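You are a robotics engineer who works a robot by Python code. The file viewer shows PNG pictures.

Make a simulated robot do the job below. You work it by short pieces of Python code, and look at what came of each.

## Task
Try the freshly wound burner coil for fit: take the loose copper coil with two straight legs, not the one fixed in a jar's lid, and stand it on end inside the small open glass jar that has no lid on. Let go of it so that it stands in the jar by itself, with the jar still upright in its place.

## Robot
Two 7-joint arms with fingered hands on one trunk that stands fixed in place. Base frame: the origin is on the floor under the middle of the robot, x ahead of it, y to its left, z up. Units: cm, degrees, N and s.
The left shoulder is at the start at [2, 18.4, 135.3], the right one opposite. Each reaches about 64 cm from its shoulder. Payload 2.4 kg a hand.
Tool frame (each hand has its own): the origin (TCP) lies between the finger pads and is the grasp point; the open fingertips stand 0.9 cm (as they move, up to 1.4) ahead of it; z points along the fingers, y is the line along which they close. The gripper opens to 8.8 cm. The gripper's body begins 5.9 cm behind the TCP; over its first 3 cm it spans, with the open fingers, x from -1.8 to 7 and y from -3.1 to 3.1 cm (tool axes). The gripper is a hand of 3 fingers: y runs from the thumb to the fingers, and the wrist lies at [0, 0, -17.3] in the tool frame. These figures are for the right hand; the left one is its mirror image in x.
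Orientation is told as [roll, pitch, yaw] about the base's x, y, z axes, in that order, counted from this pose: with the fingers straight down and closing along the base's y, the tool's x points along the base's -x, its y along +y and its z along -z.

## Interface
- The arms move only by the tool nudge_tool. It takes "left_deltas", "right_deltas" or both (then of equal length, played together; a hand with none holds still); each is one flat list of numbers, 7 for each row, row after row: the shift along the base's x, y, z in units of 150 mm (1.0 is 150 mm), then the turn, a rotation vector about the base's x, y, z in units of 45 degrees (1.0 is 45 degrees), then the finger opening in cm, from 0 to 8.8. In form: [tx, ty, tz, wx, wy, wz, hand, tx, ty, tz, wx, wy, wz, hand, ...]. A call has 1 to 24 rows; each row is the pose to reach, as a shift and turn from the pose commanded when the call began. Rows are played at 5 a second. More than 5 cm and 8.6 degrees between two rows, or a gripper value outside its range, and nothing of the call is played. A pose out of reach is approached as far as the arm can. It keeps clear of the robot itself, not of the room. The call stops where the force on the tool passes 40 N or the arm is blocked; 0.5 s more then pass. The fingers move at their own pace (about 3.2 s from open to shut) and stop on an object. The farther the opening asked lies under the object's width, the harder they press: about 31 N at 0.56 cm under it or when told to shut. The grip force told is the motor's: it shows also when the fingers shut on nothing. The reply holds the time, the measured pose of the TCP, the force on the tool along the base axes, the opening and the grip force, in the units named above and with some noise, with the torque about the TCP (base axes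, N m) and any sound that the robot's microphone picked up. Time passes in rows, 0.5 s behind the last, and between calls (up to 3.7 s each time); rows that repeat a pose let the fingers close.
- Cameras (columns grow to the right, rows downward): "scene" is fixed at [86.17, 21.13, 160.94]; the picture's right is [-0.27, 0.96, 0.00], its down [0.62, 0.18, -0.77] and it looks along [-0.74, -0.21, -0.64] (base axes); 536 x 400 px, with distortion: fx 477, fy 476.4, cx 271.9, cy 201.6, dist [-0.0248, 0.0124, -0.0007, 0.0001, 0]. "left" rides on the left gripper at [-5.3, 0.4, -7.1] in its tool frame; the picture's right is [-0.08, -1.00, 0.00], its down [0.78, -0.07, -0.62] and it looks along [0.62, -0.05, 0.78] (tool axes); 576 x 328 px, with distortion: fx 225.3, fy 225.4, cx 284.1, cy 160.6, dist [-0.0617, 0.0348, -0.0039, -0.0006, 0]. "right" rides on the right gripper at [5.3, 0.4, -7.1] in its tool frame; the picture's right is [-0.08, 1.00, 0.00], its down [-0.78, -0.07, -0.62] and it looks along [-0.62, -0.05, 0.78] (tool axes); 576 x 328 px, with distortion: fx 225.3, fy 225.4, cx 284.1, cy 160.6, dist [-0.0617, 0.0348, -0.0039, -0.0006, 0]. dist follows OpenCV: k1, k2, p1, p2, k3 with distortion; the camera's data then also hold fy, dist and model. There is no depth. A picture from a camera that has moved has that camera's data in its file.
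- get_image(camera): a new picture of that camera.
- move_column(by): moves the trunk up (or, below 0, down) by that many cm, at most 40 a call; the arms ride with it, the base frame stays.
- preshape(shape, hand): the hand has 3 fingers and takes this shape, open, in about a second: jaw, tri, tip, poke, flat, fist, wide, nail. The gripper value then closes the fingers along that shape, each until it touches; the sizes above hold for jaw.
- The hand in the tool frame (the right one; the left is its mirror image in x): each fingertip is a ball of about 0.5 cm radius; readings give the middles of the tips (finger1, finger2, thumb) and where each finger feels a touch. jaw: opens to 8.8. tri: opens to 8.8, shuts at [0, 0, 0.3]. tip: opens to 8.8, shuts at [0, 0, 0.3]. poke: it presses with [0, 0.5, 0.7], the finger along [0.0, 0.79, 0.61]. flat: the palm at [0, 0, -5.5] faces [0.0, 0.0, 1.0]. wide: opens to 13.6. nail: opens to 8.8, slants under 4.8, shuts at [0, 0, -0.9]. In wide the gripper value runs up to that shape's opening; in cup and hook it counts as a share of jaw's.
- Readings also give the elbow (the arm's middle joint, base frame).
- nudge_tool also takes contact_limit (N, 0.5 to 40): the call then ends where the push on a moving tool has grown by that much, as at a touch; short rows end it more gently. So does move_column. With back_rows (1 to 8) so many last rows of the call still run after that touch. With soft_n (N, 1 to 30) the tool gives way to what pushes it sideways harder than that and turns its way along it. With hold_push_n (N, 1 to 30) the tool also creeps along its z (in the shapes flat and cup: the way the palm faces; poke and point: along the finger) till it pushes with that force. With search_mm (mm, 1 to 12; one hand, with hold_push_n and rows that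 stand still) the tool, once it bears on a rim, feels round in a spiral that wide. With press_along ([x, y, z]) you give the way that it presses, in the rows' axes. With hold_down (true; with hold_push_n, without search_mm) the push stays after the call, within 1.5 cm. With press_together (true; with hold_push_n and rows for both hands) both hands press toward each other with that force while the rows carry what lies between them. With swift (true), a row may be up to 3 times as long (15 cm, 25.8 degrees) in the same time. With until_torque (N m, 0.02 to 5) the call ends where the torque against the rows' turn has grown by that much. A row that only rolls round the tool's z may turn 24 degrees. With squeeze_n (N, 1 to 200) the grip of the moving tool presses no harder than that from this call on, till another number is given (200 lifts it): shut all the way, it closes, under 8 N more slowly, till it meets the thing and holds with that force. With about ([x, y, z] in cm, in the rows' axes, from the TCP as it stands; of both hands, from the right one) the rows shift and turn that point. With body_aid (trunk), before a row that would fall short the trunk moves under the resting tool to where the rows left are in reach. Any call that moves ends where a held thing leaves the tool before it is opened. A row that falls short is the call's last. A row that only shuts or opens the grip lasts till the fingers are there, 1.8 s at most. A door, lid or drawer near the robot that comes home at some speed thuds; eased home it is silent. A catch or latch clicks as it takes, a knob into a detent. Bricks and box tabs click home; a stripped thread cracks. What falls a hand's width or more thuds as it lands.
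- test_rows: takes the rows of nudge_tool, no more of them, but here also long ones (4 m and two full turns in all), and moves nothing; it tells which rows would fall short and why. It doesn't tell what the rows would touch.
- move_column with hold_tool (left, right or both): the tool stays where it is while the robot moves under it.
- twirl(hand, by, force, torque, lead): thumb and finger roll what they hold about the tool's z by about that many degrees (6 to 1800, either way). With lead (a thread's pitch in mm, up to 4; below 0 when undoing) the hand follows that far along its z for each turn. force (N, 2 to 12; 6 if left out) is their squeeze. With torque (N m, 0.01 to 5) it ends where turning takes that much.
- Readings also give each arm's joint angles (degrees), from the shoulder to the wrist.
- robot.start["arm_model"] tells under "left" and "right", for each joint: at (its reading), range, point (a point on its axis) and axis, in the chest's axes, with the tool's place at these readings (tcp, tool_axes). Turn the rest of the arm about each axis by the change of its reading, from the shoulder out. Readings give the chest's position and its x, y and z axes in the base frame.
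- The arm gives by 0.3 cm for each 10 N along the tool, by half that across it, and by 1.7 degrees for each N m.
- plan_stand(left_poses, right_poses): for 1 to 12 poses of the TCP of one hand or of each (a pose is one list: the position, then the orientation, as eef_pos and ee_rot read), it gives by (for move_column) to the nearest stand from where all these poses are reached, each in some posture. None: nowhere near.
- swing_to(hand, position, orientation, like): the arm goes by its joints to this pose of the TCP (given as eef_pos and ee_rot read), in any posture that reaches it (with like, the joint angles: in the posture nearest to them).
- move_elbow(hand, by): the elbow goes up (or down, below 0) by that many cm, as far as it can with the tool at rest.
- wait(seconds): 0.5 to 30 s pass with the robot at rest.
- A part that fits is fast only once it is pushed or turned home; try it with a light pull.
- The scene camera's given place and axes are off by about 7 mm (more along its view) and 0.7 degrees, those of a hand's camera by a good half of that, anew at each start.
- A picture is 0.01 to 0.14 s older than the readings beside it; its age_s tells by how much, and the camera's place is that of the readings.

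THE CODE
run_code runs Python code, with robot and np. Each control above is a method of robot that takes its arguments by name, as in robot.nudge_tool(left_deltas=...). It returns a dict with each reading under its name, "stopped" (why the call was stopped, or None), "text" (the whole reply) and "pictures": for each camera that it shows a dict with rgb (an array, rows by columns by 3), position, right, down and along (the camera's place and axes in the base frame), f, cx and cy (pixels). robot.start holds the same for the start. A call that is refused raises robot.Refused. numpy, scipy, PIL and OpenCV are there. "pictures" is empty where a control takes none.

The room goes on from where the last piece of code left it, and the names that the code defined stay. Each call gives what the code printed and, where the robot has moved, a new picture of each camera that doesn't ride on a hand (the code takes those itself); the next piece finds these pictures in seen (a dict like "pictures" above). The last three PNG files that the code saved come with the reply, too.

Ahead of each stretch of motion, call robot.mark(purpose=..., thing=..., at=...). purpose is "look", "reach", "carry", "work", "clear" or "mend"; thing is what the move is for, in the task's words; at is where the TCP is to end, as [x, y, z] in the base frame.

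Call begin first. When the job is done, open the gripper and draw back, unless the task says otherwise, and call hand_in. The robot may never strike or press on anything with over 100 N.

Request:
begin()

```text
The code runs in /workdir/runs/start0.
time: 0.0
left_eef_pos: [38.26, 20.98, 130.17]
left_ee_rot: [0.1, 0.1, 0.0]
left_contact_force: [0.2, -0.5, -0.5]
left_wrist_torque: [-0.01, -0.02, -0.01]
left_width: 8.8
left_grip_force: 0.0
left_shape: jaw
left_fingertips: [[-0.84, 4.94, 0.25], [0.82, 4.92, 0.29], [0.06, -5.02, 0.23]]
left_joint angles: [146.7, -3.3, -10.3, 80.8, 9.1, -67.0, 79.6]
left_elbow: [17.26, 17.42, 153.86]
right_eef_pos: [26.89, -6.41, 133.72]
right_ee_rot: [0.0, 0.0, -0.1]
right_contact_force: [0.3, -1.0, 0.4]
right_wrist_torque: [-0.02, -0.04, 0.03]
right_width: 8.81
right_grip_force: 0.1
right_shape: jaw
right_fingertips: [[0.85, 4.93, 0.42], [-0.85, 4.92, 0.4], [0.01, -5.02, 0.25]]
right_joint angles: [161.1, 11.4, 41.8, 106.6, -22.6, -67.8, -42.6]
right_elbow: [11.71, -21.49, 157.12]
trunk travel left (down, up): [-56.6, 26.4]
chest position: [0.06, -0.04, 135.22]
chest axes: [[1.0, 0.0, -0.0002], [0.0, 1.0, 0.0], [0.0002, 0.0, 1.0]]
at 0 s; pictures: scene
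```

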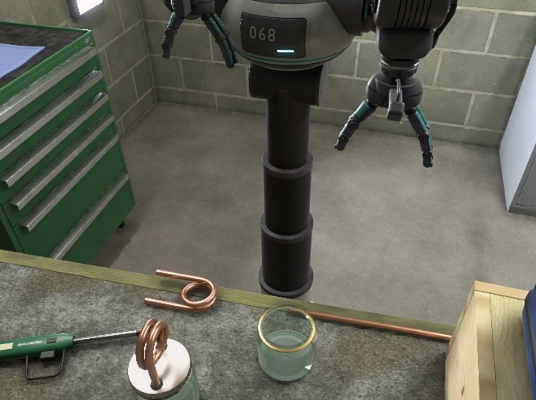

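```python
from PIL import Image
import cv2
print(robot.start.keys())
pics={}
for c in ['scene','left','right']:
    r=robot.get_image(camera=c)
    p=r['pictures'][c]; pics[c]=p
    print(c,{k:v for k,v in p.items() if k!='rgb'})
    im=Image.fromarray(p['rgb']); im=im.resize((im.width*2,im.height*2),Image.LANCZOS); im.save(f'{c}.png')
print(robot.start['arm_model'])
```

```text
dict_keys(['stopped', 'text', 'time', 'left_eef_pos', 'left_ee_rot', 'left_contact_force', 'left_wrist_torque', 'left_width', 'left_grip_force', 'left_shape', 'left_fingertips', 'left_joint angles', 'left_elbow', 'right_eef_pos', 'right_ee_rot', 'right_contact_force', 'right_wrist_torque', 'right_width', 'right_grip_force', 'right_shape', 'right_fingertips', 'right_joint angles', 'right_elbow', 'trunk travel left (down, up)', 'chest position', 'chest axes', 'pictures', 'arm_model'])
scene {'position': array([ 86.17,  21.13, 160.94]), 'right': array([-0.2749,  0.9615,  0.    ]), 'down': array([ 0.6179,  0.1767, -0.7662]), 'along': array([-0.7367, -0.2106, -0.6426]), 'f': 477.0, 'cx': 271.9, 'cy': 201.6, 'fy': 476.4, 'dist': array([-0.0248,  0.0124, -0.0007,  0.0001,  0.    ]), 'model': 'radial', 'age_s': 0.027}
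left {'position': array([ 43.63,  21.47, 137.57]), 'right': array([ 0.0834, -0.9965,  0.0021]), 'down': array([-0.7809, -0.0641,  0.6214]), 'along': array([-0.619 , -0.0534, -0.7835]), 'f': 225.3, 'cx': 284.1, 'cy': 160.6, 'fy': 225.4, 'dist': array([-0.0617,  0.0348, -0.0039, -0.0006,  0.    ]), 'model': 'radial', 'age_s': 0.036}
right {'position': array([ 21.43,  -5.87, 140.86]), 'right': array([ 8.360e-02,  9.965e-01, -1.000e-04]), 'down': array([ 0.7806, -0.0655,  0.6215]), 'along': array([ 0.6193, -0.052 , -0.7834]), 'f': 225.3, 'cx': 284.1, 'cy': 160.6, 'fy': 225.4, 'dist': array([-0.0617,  0.0348, -0.0039, -0.0006,  0.    ]), 'model': 'radial', 'age_s': 0.033}
{'left': {'at': [146.75, -3.29, -10.26, 80.78, 9.05, -67.03, 79.59], 'range': [[-66.0, 170.0], [-23.0, 147.0], [-147.0, 147.0], [2.0, 144.0], [-164.0, 164.0], [-115.0, 115.0], [-172.0, 172.0]], 'point': [[1.97, 12.32, 0.02], [1.97, 18.43, 0.02], [5.89, 18.02, 6.02], [17.23, 17.52, 18.61], [24.69, 18.47, 18.23], [38.29, 20.97, 12.38], [38.29, 20.97, 6.88]], 'axis': [[0.0, -1.0, 0.0], [-0.8364, 0.0, 0.5481], [-0.5472, 0.0574, -0.835], [-0.1181, 0.9824, 0.1449], [-0.9056, -0.1664, 0.3901], [0.1807, -0.9835, 0.0], [-0.0002, -0.0001, 1.0]], 'slides': [False, False, False, False, False, False, False], 'tcp': [38.29, 20.97, -4.93], 'tool_axes': [[-1.0, 0.0, -0.0002], [0.0, 1.0, 0.0001], [0.0002, 0.0001, -1.0]]}, 'right': {'at': [161.06, 11.39, 41.77, 106.55, -22.59, -67.83, -42.59], 'range': [[-66.0, 170.0], [-23.0, 147.0], [-147.0, 147.0], [2.0, 144.0], [-164.0, 164.0], [-115.0, 115.0], [-172.0, 172.0]], 'point': [[1.97, -12.32, 0.02], [1.97, -18.43, 0.02], [4.25, -19.85, 6.68], [11.53, -21.45, 21.9], [17.32, -16.64, 21.48], [26.72, -6.39, 15.82], [26.73, -6.39, 10.32]], 'axis': [[0.0, -1.0, 0.0], [0.9459, 0.0, -0.3243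], [0.318, -0.1975, 0.9273], [-0.5824, 0.7311, 0.3554], [0.6266, 0.6823, -0.3767], [0.7367, -0.6763, 0.0005], [0.0008, 0.0001, -1.0]], 'slides': [False, False, False, False, False, False, False], 'tcp': [26.74, -6.39, -1.49], 'tool_axes': [[-1.0, -0.0007, -0.0008], [-0.0007, 1.0, 0.0001], [0.0008, 0.0001, -1.0]]}}
at 0 s; pictures: scene.png, left.png, right.png
```

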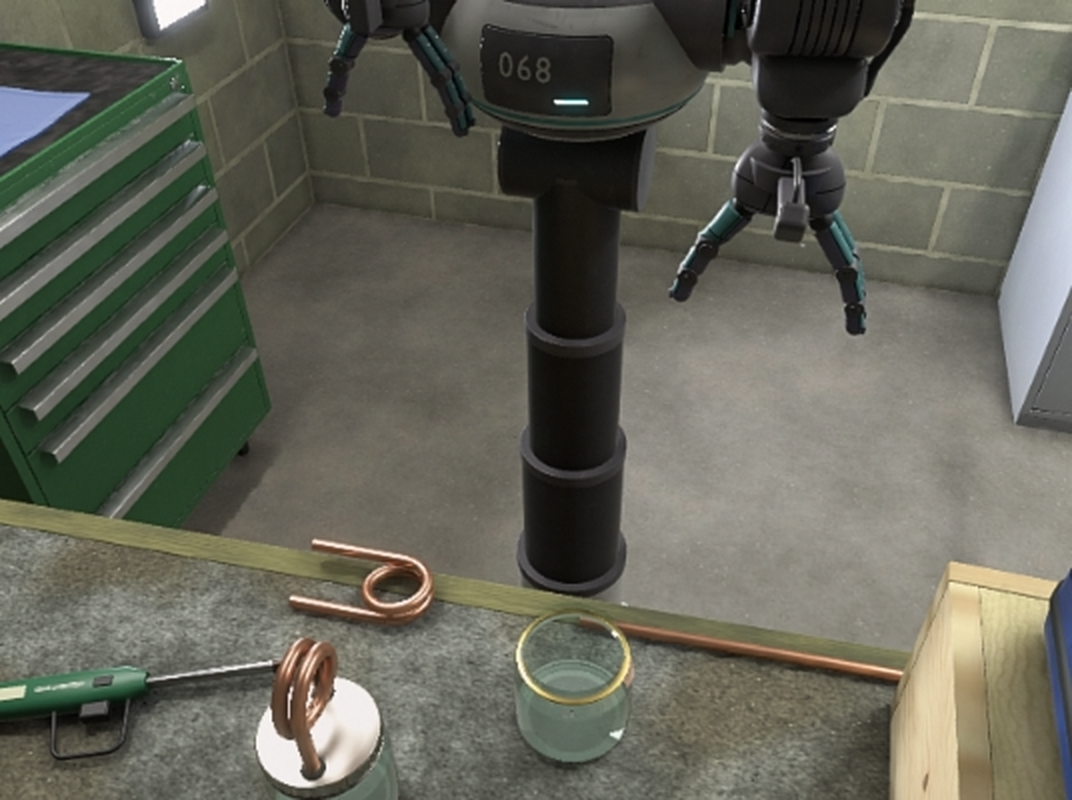

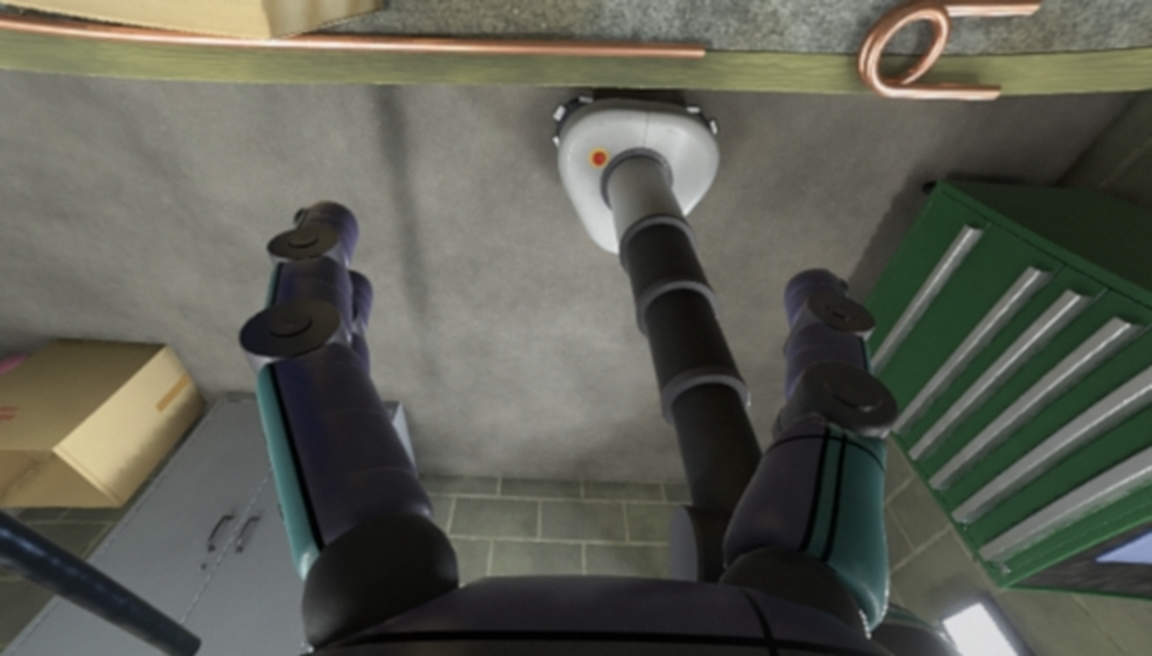

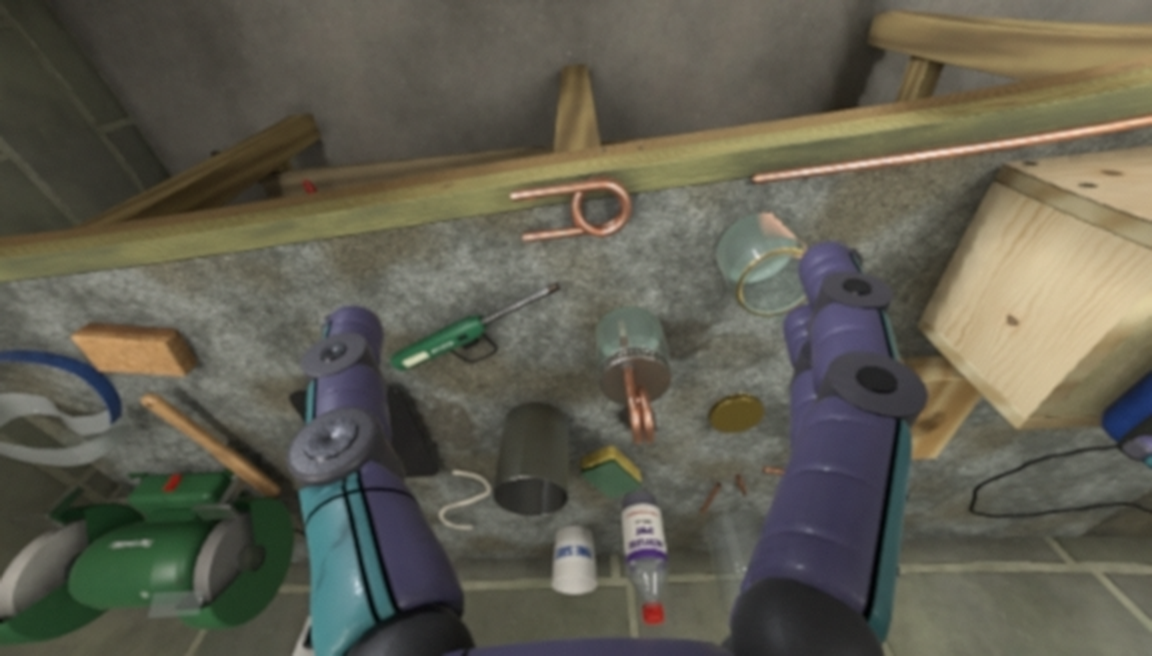

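```python
def crop(p,x0,y0,x1,y1,s,name,grid=10):
    im=Image.fromarray(p['rgb']).crop((x0,y0,x1,y1)).resize(((x1-x0)*s,(y1-y0)*s),Image.BICUBIC)
    a=np.array(im).copy()
    if grid:
        for x in range((x0//grid+1)*grid,x1,grid):
            X=int((x-x0+0.5)*s); cv2.line(a,(X,0),(X,8),(255,255,0),1); cv2.putText(a,str(x),(X-12,22),0,0.4,(255,255,0),1)
        for y in range((y0//grid+1)*grid,y1,grid):
            Y=int((y-y0+0.5)*s); cv2.line(a,(0,Y),(8,Y),(255,255,0),1); cv2.putText(a,str(y),(10,Y+4),0,0.4,(255,255,0),1)
    Image.fromarray(a).save(name); return a
crop(pics['scene'],130,255,330,395,6,'a.png')
crop(pics['left'],410,0,540,70,8,'b.png')
crop(pics['right'],240,75,420,170,7,'c.png')
```

```text
at 0 s; pictures: a.png, b.png, c.png
```

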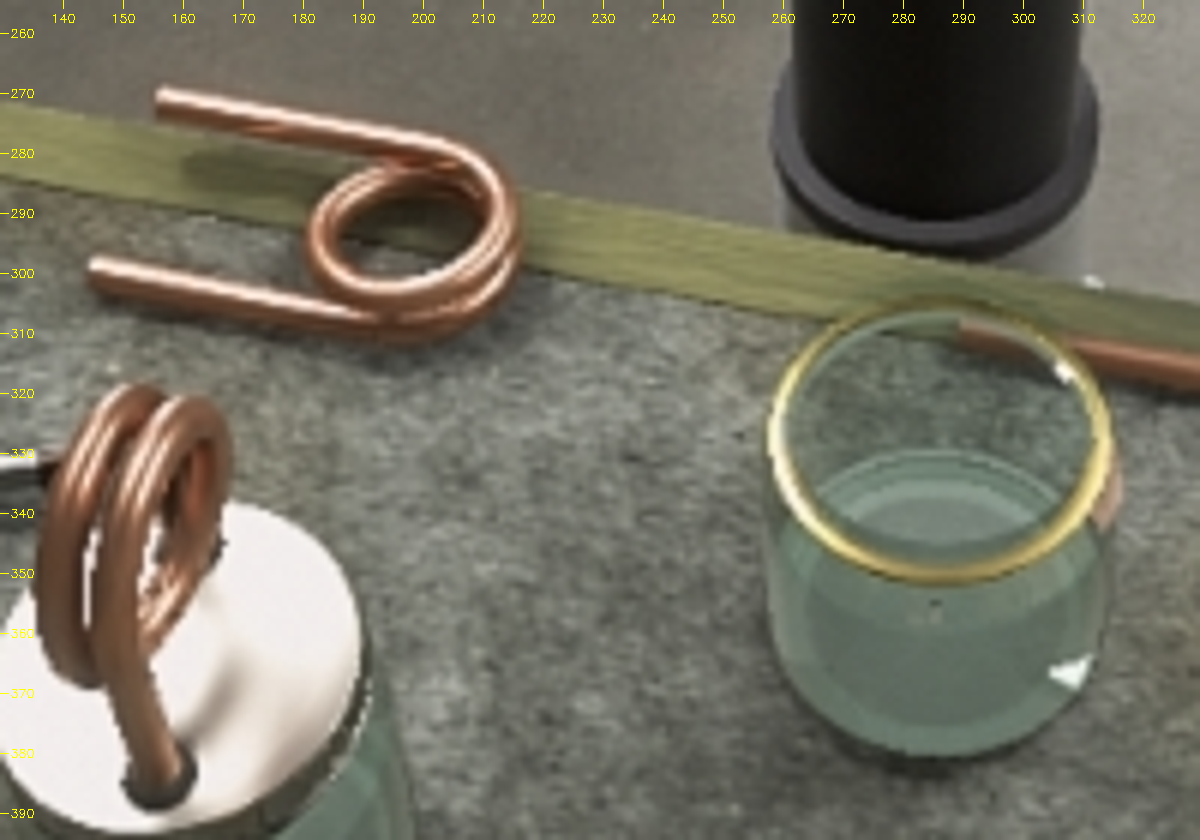

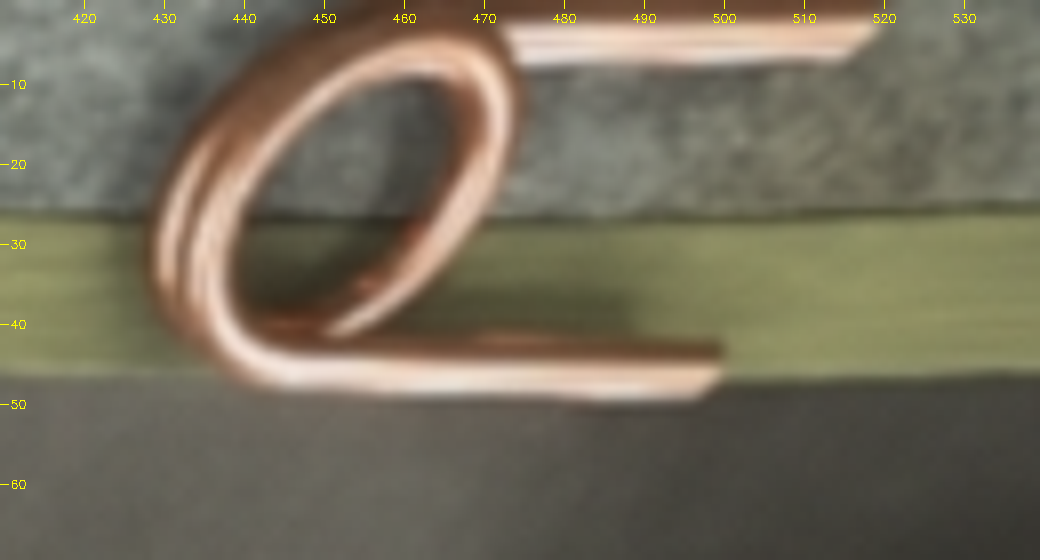

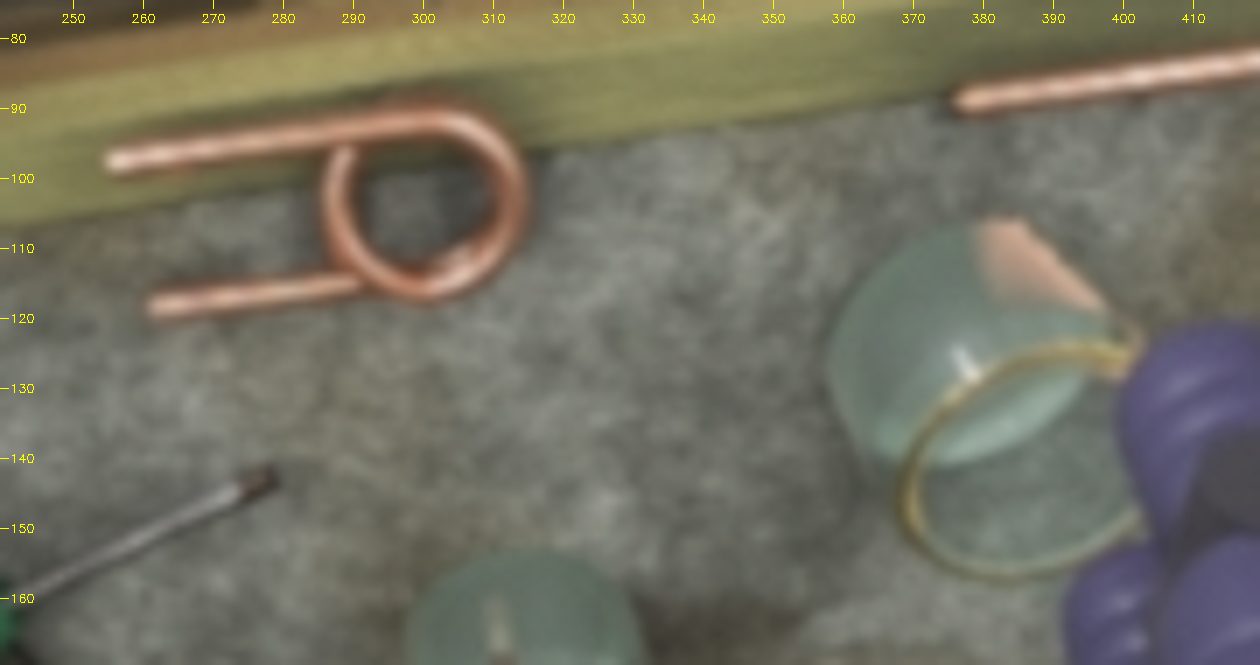

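```python
def KD(p): return np.array([[p['f'],0,p['cx']],[0,p['fy'],p['cy']],[0,0,1.]]),np.array(p['dist'],float)
def Rc(p): return np.array([p['right'],p['down'],p['along']],float)
def ray(p,uv):
    K,D=KD(p)
    n=cv2.undistortPointsIter(np.array([[uv]],float),K,D,None,None,(3,100,1e-9))[0,0]
    d=Rc(p).T@np.array([n[0],n[1],1]); return np.array(p['position'],float),d/np.linalg.norm(d)
def proj(p,P):
    K,D=KD(p); P=np.atleast_2d(np.array(P,float)); Q=(P-p['position'])@Rc(p).T
    return cv2.projectPoints(Q,np.zeros(3),np.zeros(3),K,D)[0][:,0]
def tri(obs):
    A=np.zeros((3,3));b=np.zeros(3)
    rs=[ray(p,uv) for p,uv in obs]
    for o,d in rs:
        M=np.eye(3)-np.outer(d,d);A+=M;b+=M@o
    X=np.linalg.solve(A,b)
    return X.round(2),[round(float(np.linalg.norm(np.cross(X-o,d))),2) for o,d in rs]
def onz(p,uv,z):
    o,d=ray(p,uv); return (o+d*(z-o[2])/d[2]).round(2)
S,L,R=pics['scene'],pics['left'],pics['right']
print('upper leg end',tri([(S,(155.5,271)),(L,(498.5,45.8)),(R,(254.5,97.3))]))
print('lower leg end',tri([(S,(144.3,299.7)),(L,(517.5,3.5)),(R,(260.5,118.3))]))
print('pipe end',tri([(S,(289,309.5)),(L,(352,25)),(R,(375.5,89))]))
print('coil top',tri([(S,(213.5,289)),(L,(435.5,27)),(R,(313,102))]))
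print('rim',tri([(S,(286,327.8)),(R,(388.5,140.3))]))
print('lighter tip',tri([(S,(139,332)),(R,(276,143.5))]))
for a,b in [((S,(155.5,271)),(L,(498.5,45.8))),((S,(155.5,271)),(R,(254.5,97.3))),((L,(498.5,45.8)),(R,(254.5,97.3)))]: print(tri([a,b]))
```

```text
upper leg end (array([ 38.66, -13.24,  98.9 ]), [0.15, 0.22, 0.24])
lower leg end (array([ 43.88, -12.94,  97.64]), [0.07, 0.15, 0.2])
pipe end (array([39.35, 10.62, 97.78]), [0.07, 0.29, 0.25])
coil top (array([40.3 , -1.81, 99.54]), [0.33, 0.41, 0.2])
rim (array([ 47.14,  12.28, 104.26]), [0.23, 0.23])
lighter tip (array([ 50.13, -10.32,  98.23]), [0.21, 0.21])
(array([ 38.87, -13.12,  99.21]), [0.1, 0.1])
(array([ 38.52, -13.24,  98.89]), [0.16, 0.16])
(array([ 38.71, -13.25,  98.71]), [0.21, 0.21])
at 0 s; pictures: none, as the robot has not moved
```

```python
from scipy.spatial.transform import Rotation as Rot, Slerp
from scipy.optimize import least_squares
def cpx(pts,x0,y0,s): return np.array(pts,float)/s-0.5+[x0,y0]
def coil_local(r,pit,Lg,n=120):
    # lower leg at +x, runs along +y into helix (ccw seen from above), upper leg at -x
    t=np.linspace(0,3*np.pi,n)
    h=np.c_[r*np.cos(t),r*np.sin(t),pit*(t/(2*np.pi)-0.75)]
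    s=np.linspace(-Lg,0,30)[:-1]
    l1=np.c_[np.full_like(s,r),s,np.full_like(s,-0.75*pit)]
    l2=np.c_[np.full_like(s,-r),s[::-1],np.full_like(s,0.75*pit)]
    return np.vstack([l1,h,l2])
def coil_w(q): return Rot.from_rotvec(q[3:6]).apply(coil_local(*q[6:9]))+q[:3]
def segd(P,C):
    A=C[:-1];B=C[1:];d=B-A
    t=np.clip(((P[:,None]-A)*d).sum(2)/(d*d).sum(1),0,1)
    return np.linalg.norm(P[:,None]-(A+t[...,None]*d),axis=2).min(1)
def adj(p,e):
    q=dict(p);Rr=Rot.from_rotvec(e[3:]);q['position']=p['position']+e[:3]
    for k in('right','down','along'):q[k]=Rr.apply(p[k])
    return q
obs=[(S,cpx([(280,122),(400,143),(460,158),(495,195),(495,235),(460,273),(390,295),(335,278),(317,240),(335,200),(390,175),(480,300),(430,328),(390,333),(300,316),(200,296)],130,255,6),cpx([(90,272),(157,99)],130,255,6)),
(L,cpx([(600,369),(450,366),(300,364),(240,345),(210,280),(222,205),(290,115),(370,58),(440,42),(492,95),(475,190),(410,275),(600,32),(750,30)],410,0,8),cpx([(866,30),(712,370)],410,0,8)),
(R,cpx([(200,149),(320,132),(430,118),(490,142),(514,195),(492,255),(425,287),(362,262),(337,200),(250,296),(330,286)],240,75,7),cpx([(148,308),(105,161)],240,75,7))]
rimobs=[(S,cpx([(775,435),(795,500),(850,552),(940,576),(1030,553),(1085,500),(1104,440),(1085,375),(1030,325),(940,303),(850,325),(797,372)],130,255,6)),
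(R,cpx([(908,495),(925,440),(975,385),(1040,355),(1100,355),(925,545),(1000,572),(1070,560),(1125,530)],240,75,7))]
def circ(c,r,n=100):
    t=np.linspace(0,2*np.pi,n);return np.c_[c[0]+r*np.cos(t),c[1]+r*np.sin(t),np.full(n,c[2])]
def res(v):
    q=v[:9];j=v[9:13];E=v[13:].reshape(3,6);out=[]
    C=coil_w(q)
    cams=[adj(o[0],e) for o,e in zip(obs,E)]
    for (p,pts,ends),pa in zip(obs,cams):
        U=proj(pa,C);out+=[segd(pts,U)/0.5,((U[[0,-1]]-ends)/0.7).ravel()]
    for (p,pts),pa in zip(rimobs,[cams[0],cams[2]]):
        out.append(segd(pts,proj(pa,circ(j[:3],j[3])))/0.5)
    for e,s in zip(E,[1,.55,.55]): out+=[e[:3]/(0.45*s),e[3:]/np.radians(0.45*s)]
    return np.concatenate(out)
v0=np.r_[41,-4.5,98.4,0,0,0,2.7,1.0,8.5,47.1,12.3,104.3,4,np.zeros(18)]
f=least_squares(res,v0);v=f.x
np.set_printoptions(precision=2,suppress=True,linewidth=150)
print(f.cost,v[:3],np.degrees(v[3:6]),v[6:9],'jar',v[9:13]);E=v[13:].reshape(3,6);print(E[:,:3],np.degrees(E[:,3:]))
C=coil_w(v[:9]);print(C[[0,29,49,69,89,108,128,148,-1]])
Sa,La,Ra=[adj(p,e) for p,e in zip((S,L,R),E)]
def over(p,box,s,curves,name):
    a=crop(p,*box,s,name)
    for Cc in curves:
        U=(proj(p,Cc)-box[:2]+0.5)*s
        cv2.polylines(a,[U.round().astype(np.int32)],False,(0,255,255),1)
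    Image.fromarray(a).save(name)
j=v[9:13]
cur=[C,circ(j[:3],j[3]),circ([j[0],j[1],97.2],4.2)]
over(Sa,np.array((130,255,330,395)),6,cur,'a.png');over(Ra,np.array((240,75,420,230)),6,cur,'c.png')
print('lid jar coil top',tri([(Sa,(156,322)),(Ra,(322,217))]),'lid',tri([(Sa,(159,365.5)),(Ra,(318,186))]))
print('edge',[onz(Sa,u,97.2) for u in [(0,250),(130,272),(220,286),(330,304),(450,327)]])
```

```text
16.27264135476757 [40.92 -4.6  98.08] [ 0.11 -6.08  3.01] [2.55 1.31 8.56] jar [ 47.47  12.16 104.39   3.77]
[[-0.18  0.13 -0.25]
 [-0.05  0.2   0.11]
 [ 0.11 -0.24 -0.04]] [[-0.17 -0.24 -0.1 ]
 [ 0.06  0.04  0.  ]
 [-0.04 -0.1  -0.14]]
[[ 44.   -13.02  97.38]
 [ 43.55  -4.46  97.37]
 [ 40.82  -2.06  97.42]
 [ 38.43  -4.8   97.49]
 [ 41.15  -7.14  98.1 ]
 [ 43.42  -4.54  98.67]
 [ 40.75  -2.06  98.73]
 [ 38.29  -4.74  98.78]
 [ 38.74 -13.29  98.79]]
lid jar coil top (array([ 57.43,  -1.58, 113.71]), [0.31, 0.31]) lid (array([ 58.04,  -1.83, 104.95]), [0.22, 0.22])
edge [array([ 40.76, -44.39,  97.2 ]), array([ 38.97, -18.35,  97.2 ]), array([37.62, -1.95, 97.2 ]), array([36.31, 16.84, 97.2 ]), array([35.69, 35.9 , 97.2 ])]
at 0 s; pictures: a.png, c.png
```

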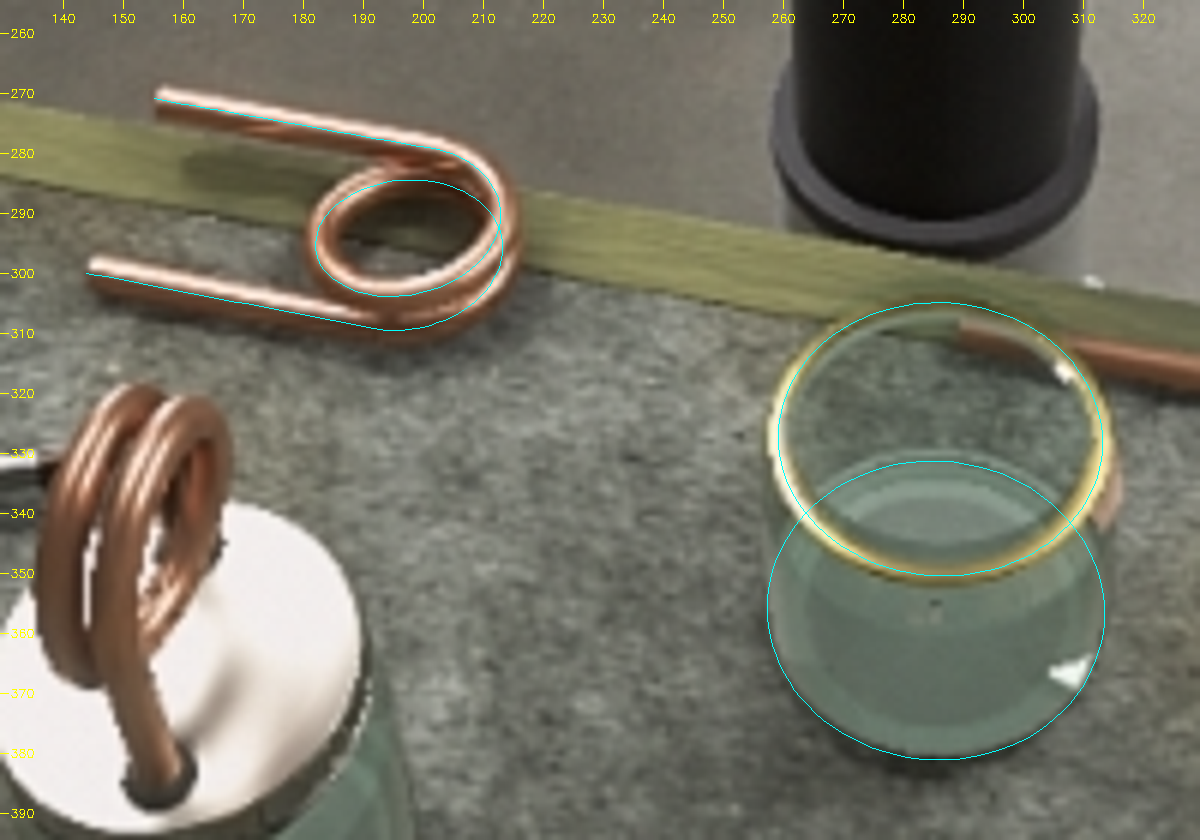

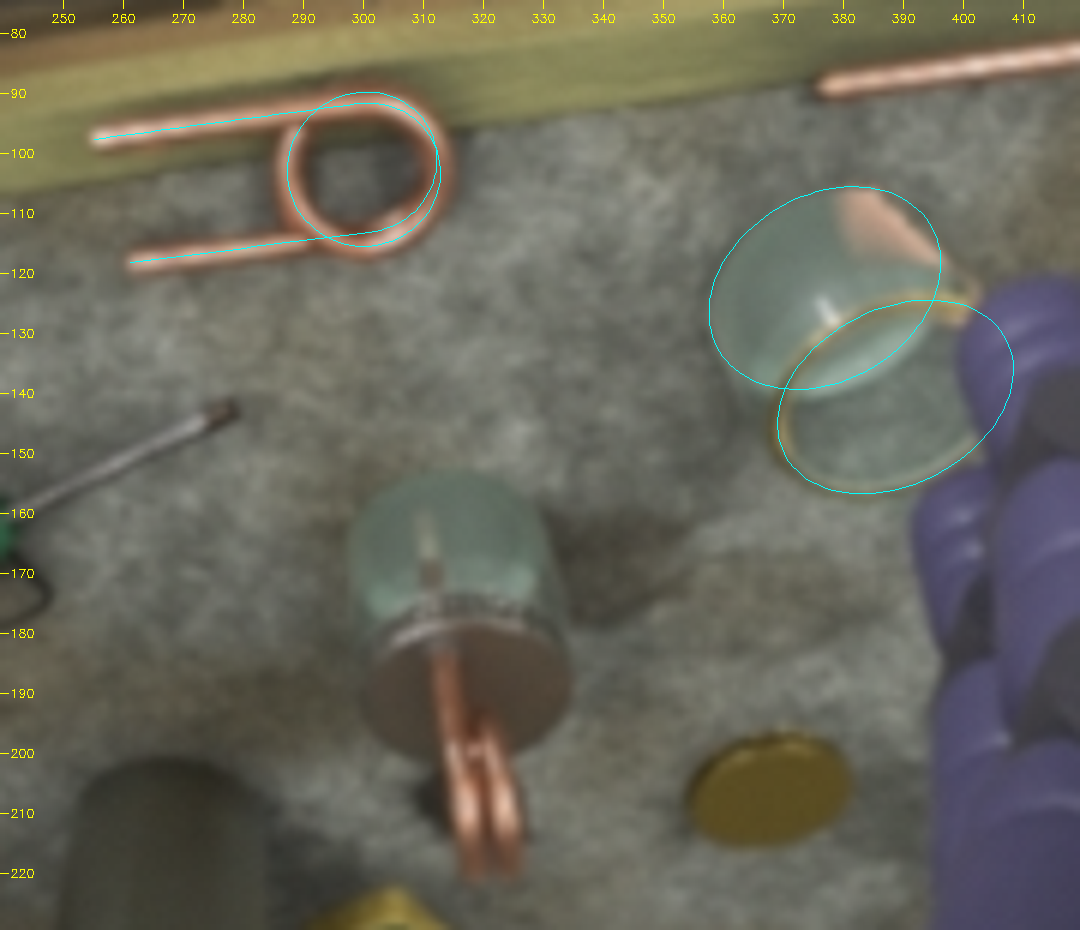

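```python
R0=np.diag([-1.,1,-1])
def M_from(rpy): return Rot.from_euler('xyz',rpy,degrees=True).as_matrix()@R0
def rpy_of(M): return Rot.from_matrix(M@R0.T).as_euler('xyz',degrees=True)
def Rx(a): return Rot.from_euler('x',a,degrees=True).as_matrix()
def Ry(a): return Rot.from_euler('y',a,degrees=True).as_matrix()
def Rz(a): return Rot.from_euler('z',a,degrees=True).as_matrix()
def poses(hand,th,az):
    base=Rz(-90 if hand=='right' else 90)@R0
    return Rz(3)@Rx(-th)@base, Rz(az-90)@Rx(90-th)@base
for hand in('right','left'):
  for th in (15,25,35):
    for az in ((30,50,70) if hand=='right' else (-30,0,30)):
        A,B=poses(hand,th,az)
        P=[[40.9,-4.6,98.3]+list(rpy_of(A)),[47.5,12.2,115]+list(rpy_of(B)),[47.5,12.2,106.2]+list(rpy_of(B))]
        r=robot.plan_stand(**{hand+'_poses':P})
        print(hand,th,az,A[:,2],B[:,2],r['text'][:200])
```

```text
right 15 30 [ 0.01 -0.26 -0.97] [ 0.84  0.48 -0.26] by: -20.0
right 15 50 [ 0.01 -0.26 -0.97] [ 0.62  0.74 -0.26] by: -20.0
right 15 70 [ 0.01 -0.26 -0.97] [ 0.33  0.91 -0.26] by: -20.0
right 25 30 [ 0.02 -0.42 -0.91] [ 0.78  0.45 -0.42] by: -20.0
right 25 50 [ 0.02 -0.42 -0.91] [ 0.58  0.69 -0.42] by: -20.0
right 25 70 [ 0.02 -0.42 -0.91] [ 0.31  0.85 -0.42] by: -20.0
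right 35 30 [ 0.03 -0.57 -0.82] [ 0.71  0.41 -0.57] by: None
right 35 50 [ 0.03 -0.57 -0.82] [ 0.53  0.63 -0.57] by: None
right 35 70 [ 0.03 -0.57 -0.82] [ 0.28  0.77 -0.57] by: None
left 15 -30 [ 0.01 -0.26 -0.97] [ 0.84 -0.48 -0.26] by: -20.0
left 15 0 [ 0.01 -0.26 -0.97] [ 0.97  0.   -0.26] by: -20.0
left 15 30 [ 0.01 -0.26 -0.97] [ 0.84  0.48 -0.26] by: -20.0
left 25 -30 [ 0.02 -0.42 -0.91] [ 0.78 -0.45 -0.42] by: -20.0
left 25 0 [ 0.02 -0.42 -0.91] [ 0.91  0.   -0.42] by: -20.0
left 25 30 [ 0.02 -0.42 -0.91] [ 0.78  0.45 -0.42] by: -20.0
left 35 -30 [ 0.03 -0.57 -0.82] [ 0.71 -0.41 -0.57] by: -20.0
left 35 0 [ 0.03 -0.57 -0.82] [ 0.82  0.   -0.57] by: -20.0
left 35 30 [ 0.03 -0.57 -0.82] [ 0.71  0.41 -0.57] by: -20.0
at 0 s; pictures: scene
```

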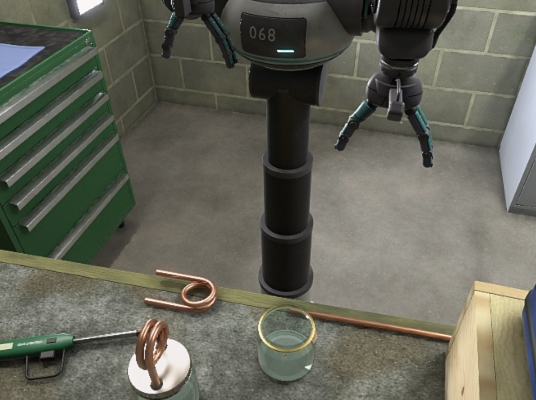

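```python
AM=robot.start['arm_model']
def fk(hand,q,chest):
    m=AM[hand];Rm=np.eye(3);t=np.zeros(3);pts=[];ax=[]
    for i in range(7):
        p=np.array(m['point'][i]);a=np.array(m['axis'][i]);a=a/np.linalg.norm(a)
        pts.append(Rm@p+t+chest);ax.append(Rm@a)
        Ri=Rot.from_rotvec(a*np.radians(q[i]-m['at'][i])).as_matrix()
        t=t+Rm@(p-Ri@p);Rm=Rm@Ri
    return Rm@np.array(m['tcp'])+t+chest,Rm@np.array(m['tool_axes']).T,np.array(pts),np.array(ax)
def ik(hand,q,P,M,chest):
    q=np.array(q,float);rg=np.array(AM[hand]['range'])
    for it in range(60):
        p,Mm,pts,ax=fk(hand,q,chest)
        e=np.r_[P-p,20*Rot.from_matrix(M@Mm.T).as_rotvec()]
        if np.linalg.norm(e)<.02:break
        J=np.vstack([np.cross(ax,p-pts).T,20*ax.T])
        dq=J.T@np.linalg.solve(J@J.T+1.0*np.eye(6),e)
        q=np.clip(q+np.clip(np.degrees(dq),-8,8),rg[:,0]+2,rg[:,1]-2)
    return q,np.linalg.norm(e),pts
def sl(A,B,s): return Rot.from_rotvec(s*Rot.from_matrix(B@A.T).as_rotvec()).as_matrix()@A
def sim(hand,th,az,dz):
    ch=np.array([0.06,-.04,135.22+dz]);q=robot.start[hand+'_joint angles']
    A,B=poses(hand,th,az);g=np.array([40.9,-4.6,98.3])
    W=[(np.array(robot.start[hand+'_eef_pos'])+[0,0,dz],R0),(g-7*A[:,2],A),(g,A),(g+[0,0,6],A),(np.array([47.5,12.2,115]),B),(np.array([47.5,12.2,106.2]),B)]
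    print(hand,th,az,dz)
    for (p0,M0),(p1,M1) in zip(W[:-1],W[1:]):
        me=0
        for s in np.linspace(0,1,16)[1:]:
            q,e,pts=ik(hand,q,p0+(p1-p0)*s,sl(M0,M1,s),ch);me=max(me,e)
        print('  ',q.round(0),round(me,2),'elbow',pts[3].round(0),'wrist',pts[5].round(0))
sim('right',20,45,-20);sim('right',20,65,-20);sim('left',25,0,-20);sim('left',25,20,-20)
```

```text
right 20 45 -20
   [119. -21.  29.  43. -33. -88.  35.] 0.08 elbow [ 22.  -9. 124.] wrist [ 41.   4. 121.]
   [115. -18.  26.  54. -35. -74.  39.] 0.01 elbow [ 23. -10. 123.] wrist [ 41.   1. 115.]
   [122. -17.  28.  52. -33. -82.  36.] 0.0 elbow [ 22. -10. 125.] wrist [ 41.   1. 121.]
   [131.  -7.  40.  76. -11.   8.  73.] 0.0 elbow [ 21. -14. 129.] wrist [ 36.   1. 121.]
   [118.  -9.  38.  78. -15.  20.  71.] 0.01 elbow [ 24. -13. 124.] wrist [ 36.   1. 112.]
right 20 65 -20
   [119. -21.  29.  43. -33. -88.  35.] 0.08 elbow [ 22.  -9. 124.] wrist [ 41.   4. 121.]
   [115. -18.  26.  54. -35. -74.  39.] 0.01 elbow [ 23. -10. 123.] wrist [ 41.   1. 115.]
   [122. -17.  28.  52. -33. -82.  36.] 0.0 elbow [ 22. -10. 125.] wrist [ 41.   1. 121.]
   [112.   5.  65.  62.  -9. -18.  35.] 0.0 elbow [ 25. -18. 123.] wrist [ 41.  -3. 121.]
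   [ 97.   6.  69.  64. -13. -11.  25.] 0.01 elbow [ 26. -19. 117.] wrist [ 41.  -3. 112.]
left 25 0 -20
   [133. -21.  -4.  70.  51. -62. 170.] 2.28 elbow [ 20.  10. 129.] wrist [ 41.   8. 121.]
   [123. -21.  -1.  66.  49. -52. 170.] 3.59 elbow [ 22.  10. 125.] wrist [ 42.   6. 115.]
   [131. -21.  -4.  66.  51. -62. 170.] 4.7 elbow [ 21.  10. 128.] wrist [ 42.   7. 121.]
   [156. -21.  -2. 108.  -9.  17. 119.] 3.96 elbow [ 13.  10. 135.] wrist [ 32.  12. 122.]
   [141. -21.  -1. 111.   7.  34. 105.] 0.02 elbow [ 18.  10. 131.] wrist [ 32.  12. 114.]
left 25 20 -20
   [133. -21.  -4.  70.  51. -62. 170.] 2.28 elbow [ 20.  10. 129.] wrist [ 41.   8. 121.]
   [123. -21.  -1.  66.  49. -52. 170.] 3.59 elbow [ 22.  10. 125.] wrist [ 42.   6. 115.]
   [131. -21.  -4.  66.  51. -62. 170.] 4.7 elbow [ 21.  10. 128.] wrist [ 42.   7. 121.]
   [153. -21. -13. 104.   0.   2. 144.] 12.7 elbow [ 15.  10. 134.] wrist [ 33.  16. 123.]
   [139. -21.   9. 103.  61.  37.  64.] 11.84 elbow [ 18.   9. 130.] wrist [ 33.   7. 114.]
at 0 s; pictures: none, as the robot has not moved
```

```python
def sim2(az,dz):
    hand='right';ch=np.array([0.06,-.04,135.22+dz]);q=robot.start[hand+'_joint angles']
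    A=Rz(3)@R0;B=Rz(az-90)@Rx(82)@R0;g=np.array([40.8,-2.06,98.5])
    W=[(np.array(robot.start[hand+'_eef_pos'])+[0,0,dz],R0),(g+[0,0,5],A),(g,A),(g+[0,0,6],A),(np.array([47.6,13.5,117]),B),(np.array([47.6,13.5,108.4]),B),(np.array([45,6,110]),B)]
    print(az,dz)
    for (p0,M0),(p1,M1) in zip(W[:-1],W[1:]):
        me=0
        for s in np.linspace(0,1,16)[1:]:
            q,e,pts=ik(hand,q,p0+(p1-p0)*s,sl(M0,M1,s),ch);me=max(me,e)
        print('  ',q.round(0),round(me,2),'elbow',pts[3].round(0),'wrist',pts[5].round(0))
sim2(70,-14);sim2(70,-18);sim2(60,-14)
print('crate base',onz(Ra,(500,84),97),onz(La,(135,19),97),onz(La,(192,4),97))
print('crate top corner',[onz(Sa,(474,281),z) for z in (105,110,115,120)])
print('crate vertical edge',[onz(Sa,(446,352),z) for z in (97,105,110)])
crop(S,310,40,460,180,7,'a.png');crop(S,400,250,536,400,6,'b.png')
```

```text
70 -14
   [116.  -8.  34.  62. -31. -61. -54.] 0.0 elbow [ 24. -14. 130.] wrist [ 41.  -2. 121.]
   [109.  -9.  31.  60. -33. -55. -54.] 0.0 elbow [ 25. -13. 127.] wrist [ 41.  -2. 116.]
   [117.  -7.  34.  62. -31. -62. -54.] 0.0 elbow [ 24. -14. 130.] wrist [ 41.  -2. 122.]
   [ 90.   6.  85.  58. -11. -18. -79.] 0.0 elbow [ 26. -18. 121.] wrist [ 42.  -3. 119.]
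   [ 74.   3.  93.  49. -13. -22. -93.] 0.01 elbow [ 25. -17. 115.] wrist [ 42.  -3. 111.]
   [ 76.  25.  90.  78. -13. -16. -90.] 0.01 elbow [ 24. -26. 116.] wrist [ 39. -10. 112.]
70 -18
   [121.  -7.  36.  61. -29. -66. -55.] 0.0 elbow [ 23. -14. 128.] wrist [ 41.  -2. 121.]
   [115.  -8.  33.  62. -31. -60. -54.] 0.0 elbow [ 24. -14. 125.] wrist [ 41.  -2. 116.]
   [122.  -7.  36.  61. -29. -68. -55.] 0.0 elbow [ 23. -14. 128.] wrist [ 41.  -2. 122.]
   [ 97.   6.  82.  58.  -7. -19. -74.] 0.0 elbow [ 26. -18. 120.] wrist [ 42.  -3. 119.]
   [ 82.   5.  88.  55. -10. -19. -88.] 0.01 elbow [ 26. -18. 114.] wrist [ 42.  -3. 111.]
   [ 85.  26.  86.  81. -10. -14. -85.] 0.01 elbow [ 25. -27. 115.] wrist [ 39. -10. 112.]
60 -14
   [116.  -8.  34.  62. -31. -61. -54.] 0.0 elbow [ 24. -14. 130.] wrist [ 41.  -2. 121.]
   [109.  -9.  31.  60. -33. -55. -54.] 0.0 elbow [ 25. -13. 127.] wrist [ 41.  -2. 116.]
   [117.  -7.  34.  62. -31. -62. -54.] 0.0 elbow [ 24. -14. 130.] wrist [ 41.  -2. 122.]
   [ 94.   8.  79.  69. -21.   1. -62.] 0.01 elbow [ 26. -19. 122.] wrist [ 39.  -1. 119.]
   [ 73.   6.  92.  62. -32.  -3. -74.] 0.02 elbow [ 25. -18. 114.] wrist [ 39.  -1. 111.]
   [ 78.  27.  87.  88. -29.   2. -71.] 0.01 elbow [ 24. -27. 116.] wrist [ 36.  -9. 112.]
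crate base [40.75 35.57 97.  ] [37.46 44.47 97.  ] [40.14 35.25 97.  ]
crate top corner [array([ 32.33,  37.61, 105.  ]), array([ 37.15,  36.14, 110.  ]), array([ 41.96,  34.67, 115.  ]), array([ 46.78,  33.21, 120.  ])]
crate vertical edge [array([40.34, 35.37, 97.  ]), array([ 46.07,  33.6 , 105.  ]), array([ 49.66,  32.49, 110.  ])]
at 0 s; pictures: a.png, b.png
```

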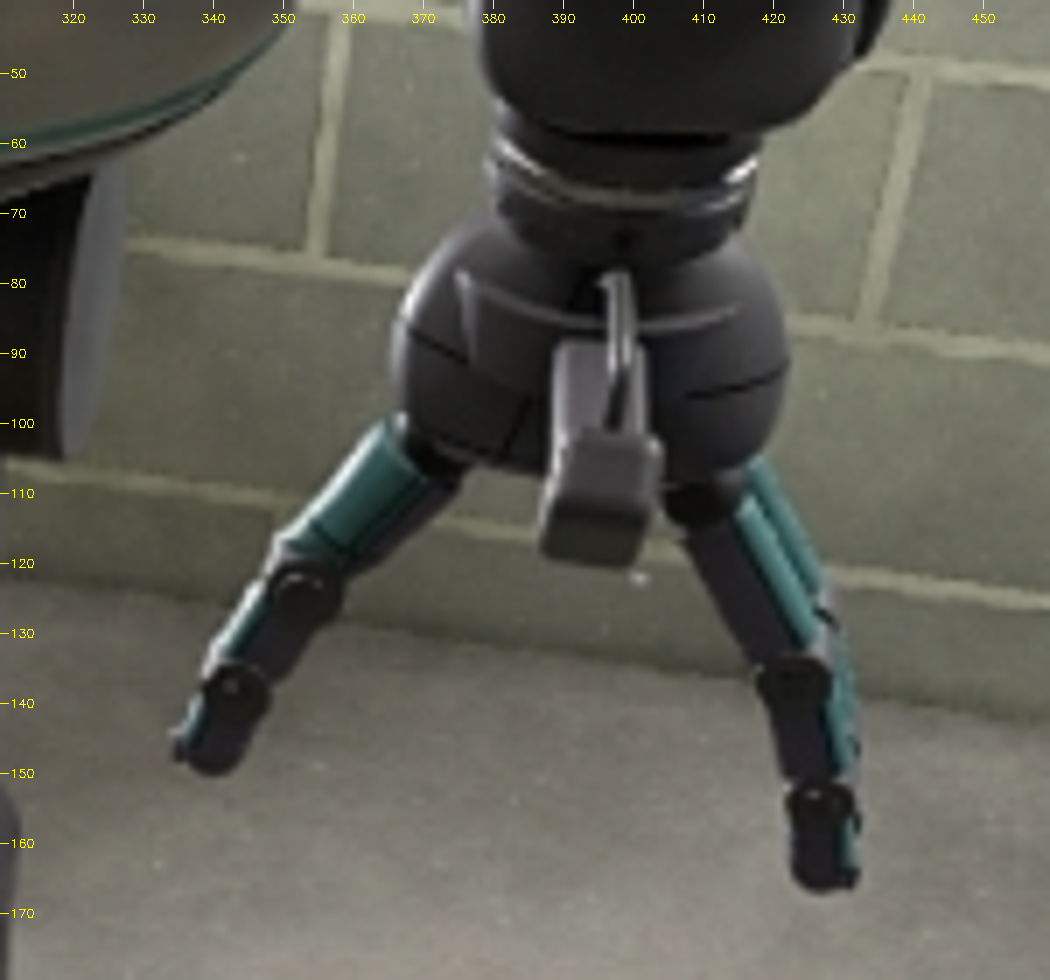

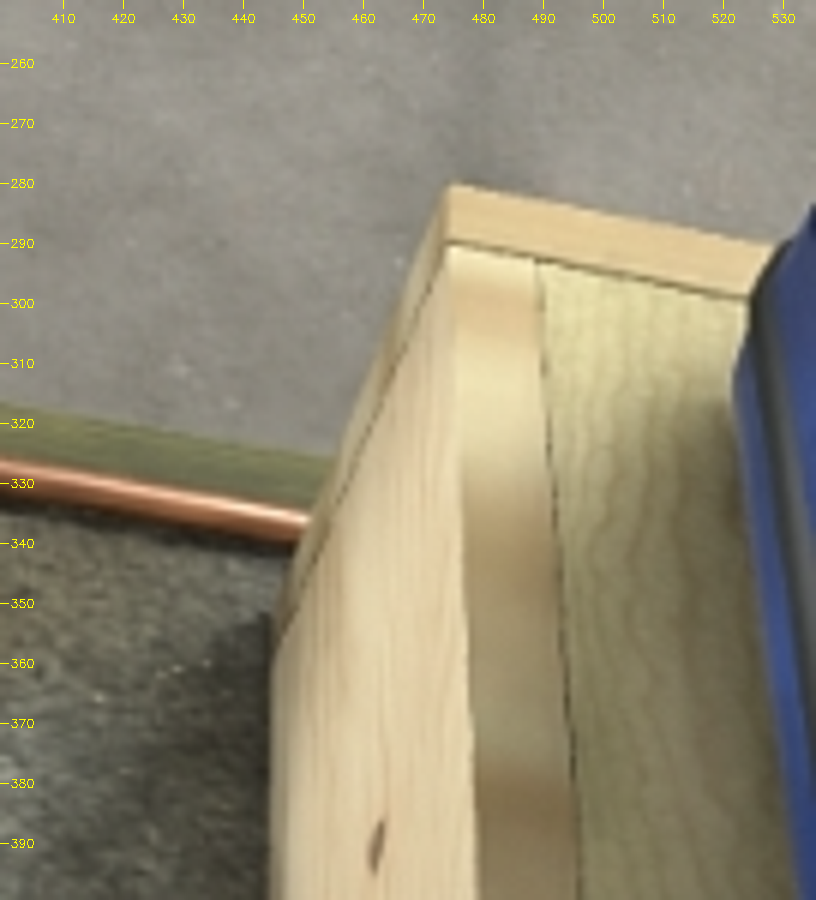

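```python
robot.mark(purpose='reach',thing='loose copper coil',at=[40.8,-2.1,98.5])
st=robot.move_column(by=-15)
print(st['text'])
def grab(c,n=4):
    ps=[robot.get_image(camera=c)['pictures'][c] for _ in range(n)]
    p=dict(ps[-1]);p['rgb']=np.mean([x['rgb'] for x in ps],0).round().astype(np.uint8)
    for k in('position','right','down','along'):p[k]=np.mean([x[k] for x in ps],0)
    return p
R1=grab('right');S1=grab('scene');L1=grab('left');st1=st
print(R1['position'])
crop(R1,0,0,576,328,2,'a.png',50);crop(L1,0,0,576,328,2,'b.png',50)
```

```text
time: 2.4
left_eef_pos: [38.42, 20.9, 115.42]
left_ee_rot: [0.1, 0.1, 0.0]
left_contact_force: [-0.8, -0.6, -0.5]
left_wrist_torque: [0.0, 0.04, 0.02]
left_width: 8.8
left_grip_force: 0.0
left_shape: jaw
left_fingertips: [[-0.84, 4.94, 0.25], [0.82, 4.92, 0.29], [0.06, -5.02, 0.23]]
left_joint angles: [146.7, -3.3, -10.3, 80.7, 9.1, -67.0, 79.6]
left_elbow: [17.67, 17.61, 138.75]
right_eef_pos: [26.86, -6.32, 118.81]
right_ee_rot: [0.0, 0.0, -0.1]
right_contact_force: [0.3, 0.0, -0.2]
right_wrist_torque: [-0.02, -0.01, -0.01]
right_width: 8.81
right_grip_force: 0.1
right_shape: jaw
right_fingertips: [[0.85, 4.93, 0.42], [-0.85, 4.92, 0.4], [0.01, -5.02, 0.25]]
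right_joint angles: [161.0, 11.4, 41.8, 106.6, -22.6, -67.8, -42.5]
right_elbow: [11.66, -21.22, 142.22]
trunk travel left (down, up): [-41.6, 41.4]
chest position: [-0.01, 0.08, 120.27]
chest axes: [[1.0, 0.0, -0.0003], [0.0, 1.0, 0.0], [0.0003, 0.0, 1.0]]
[ 21.48  -5.9  125.81]
at 2 s; pictures: scene, a.png, b.png
```

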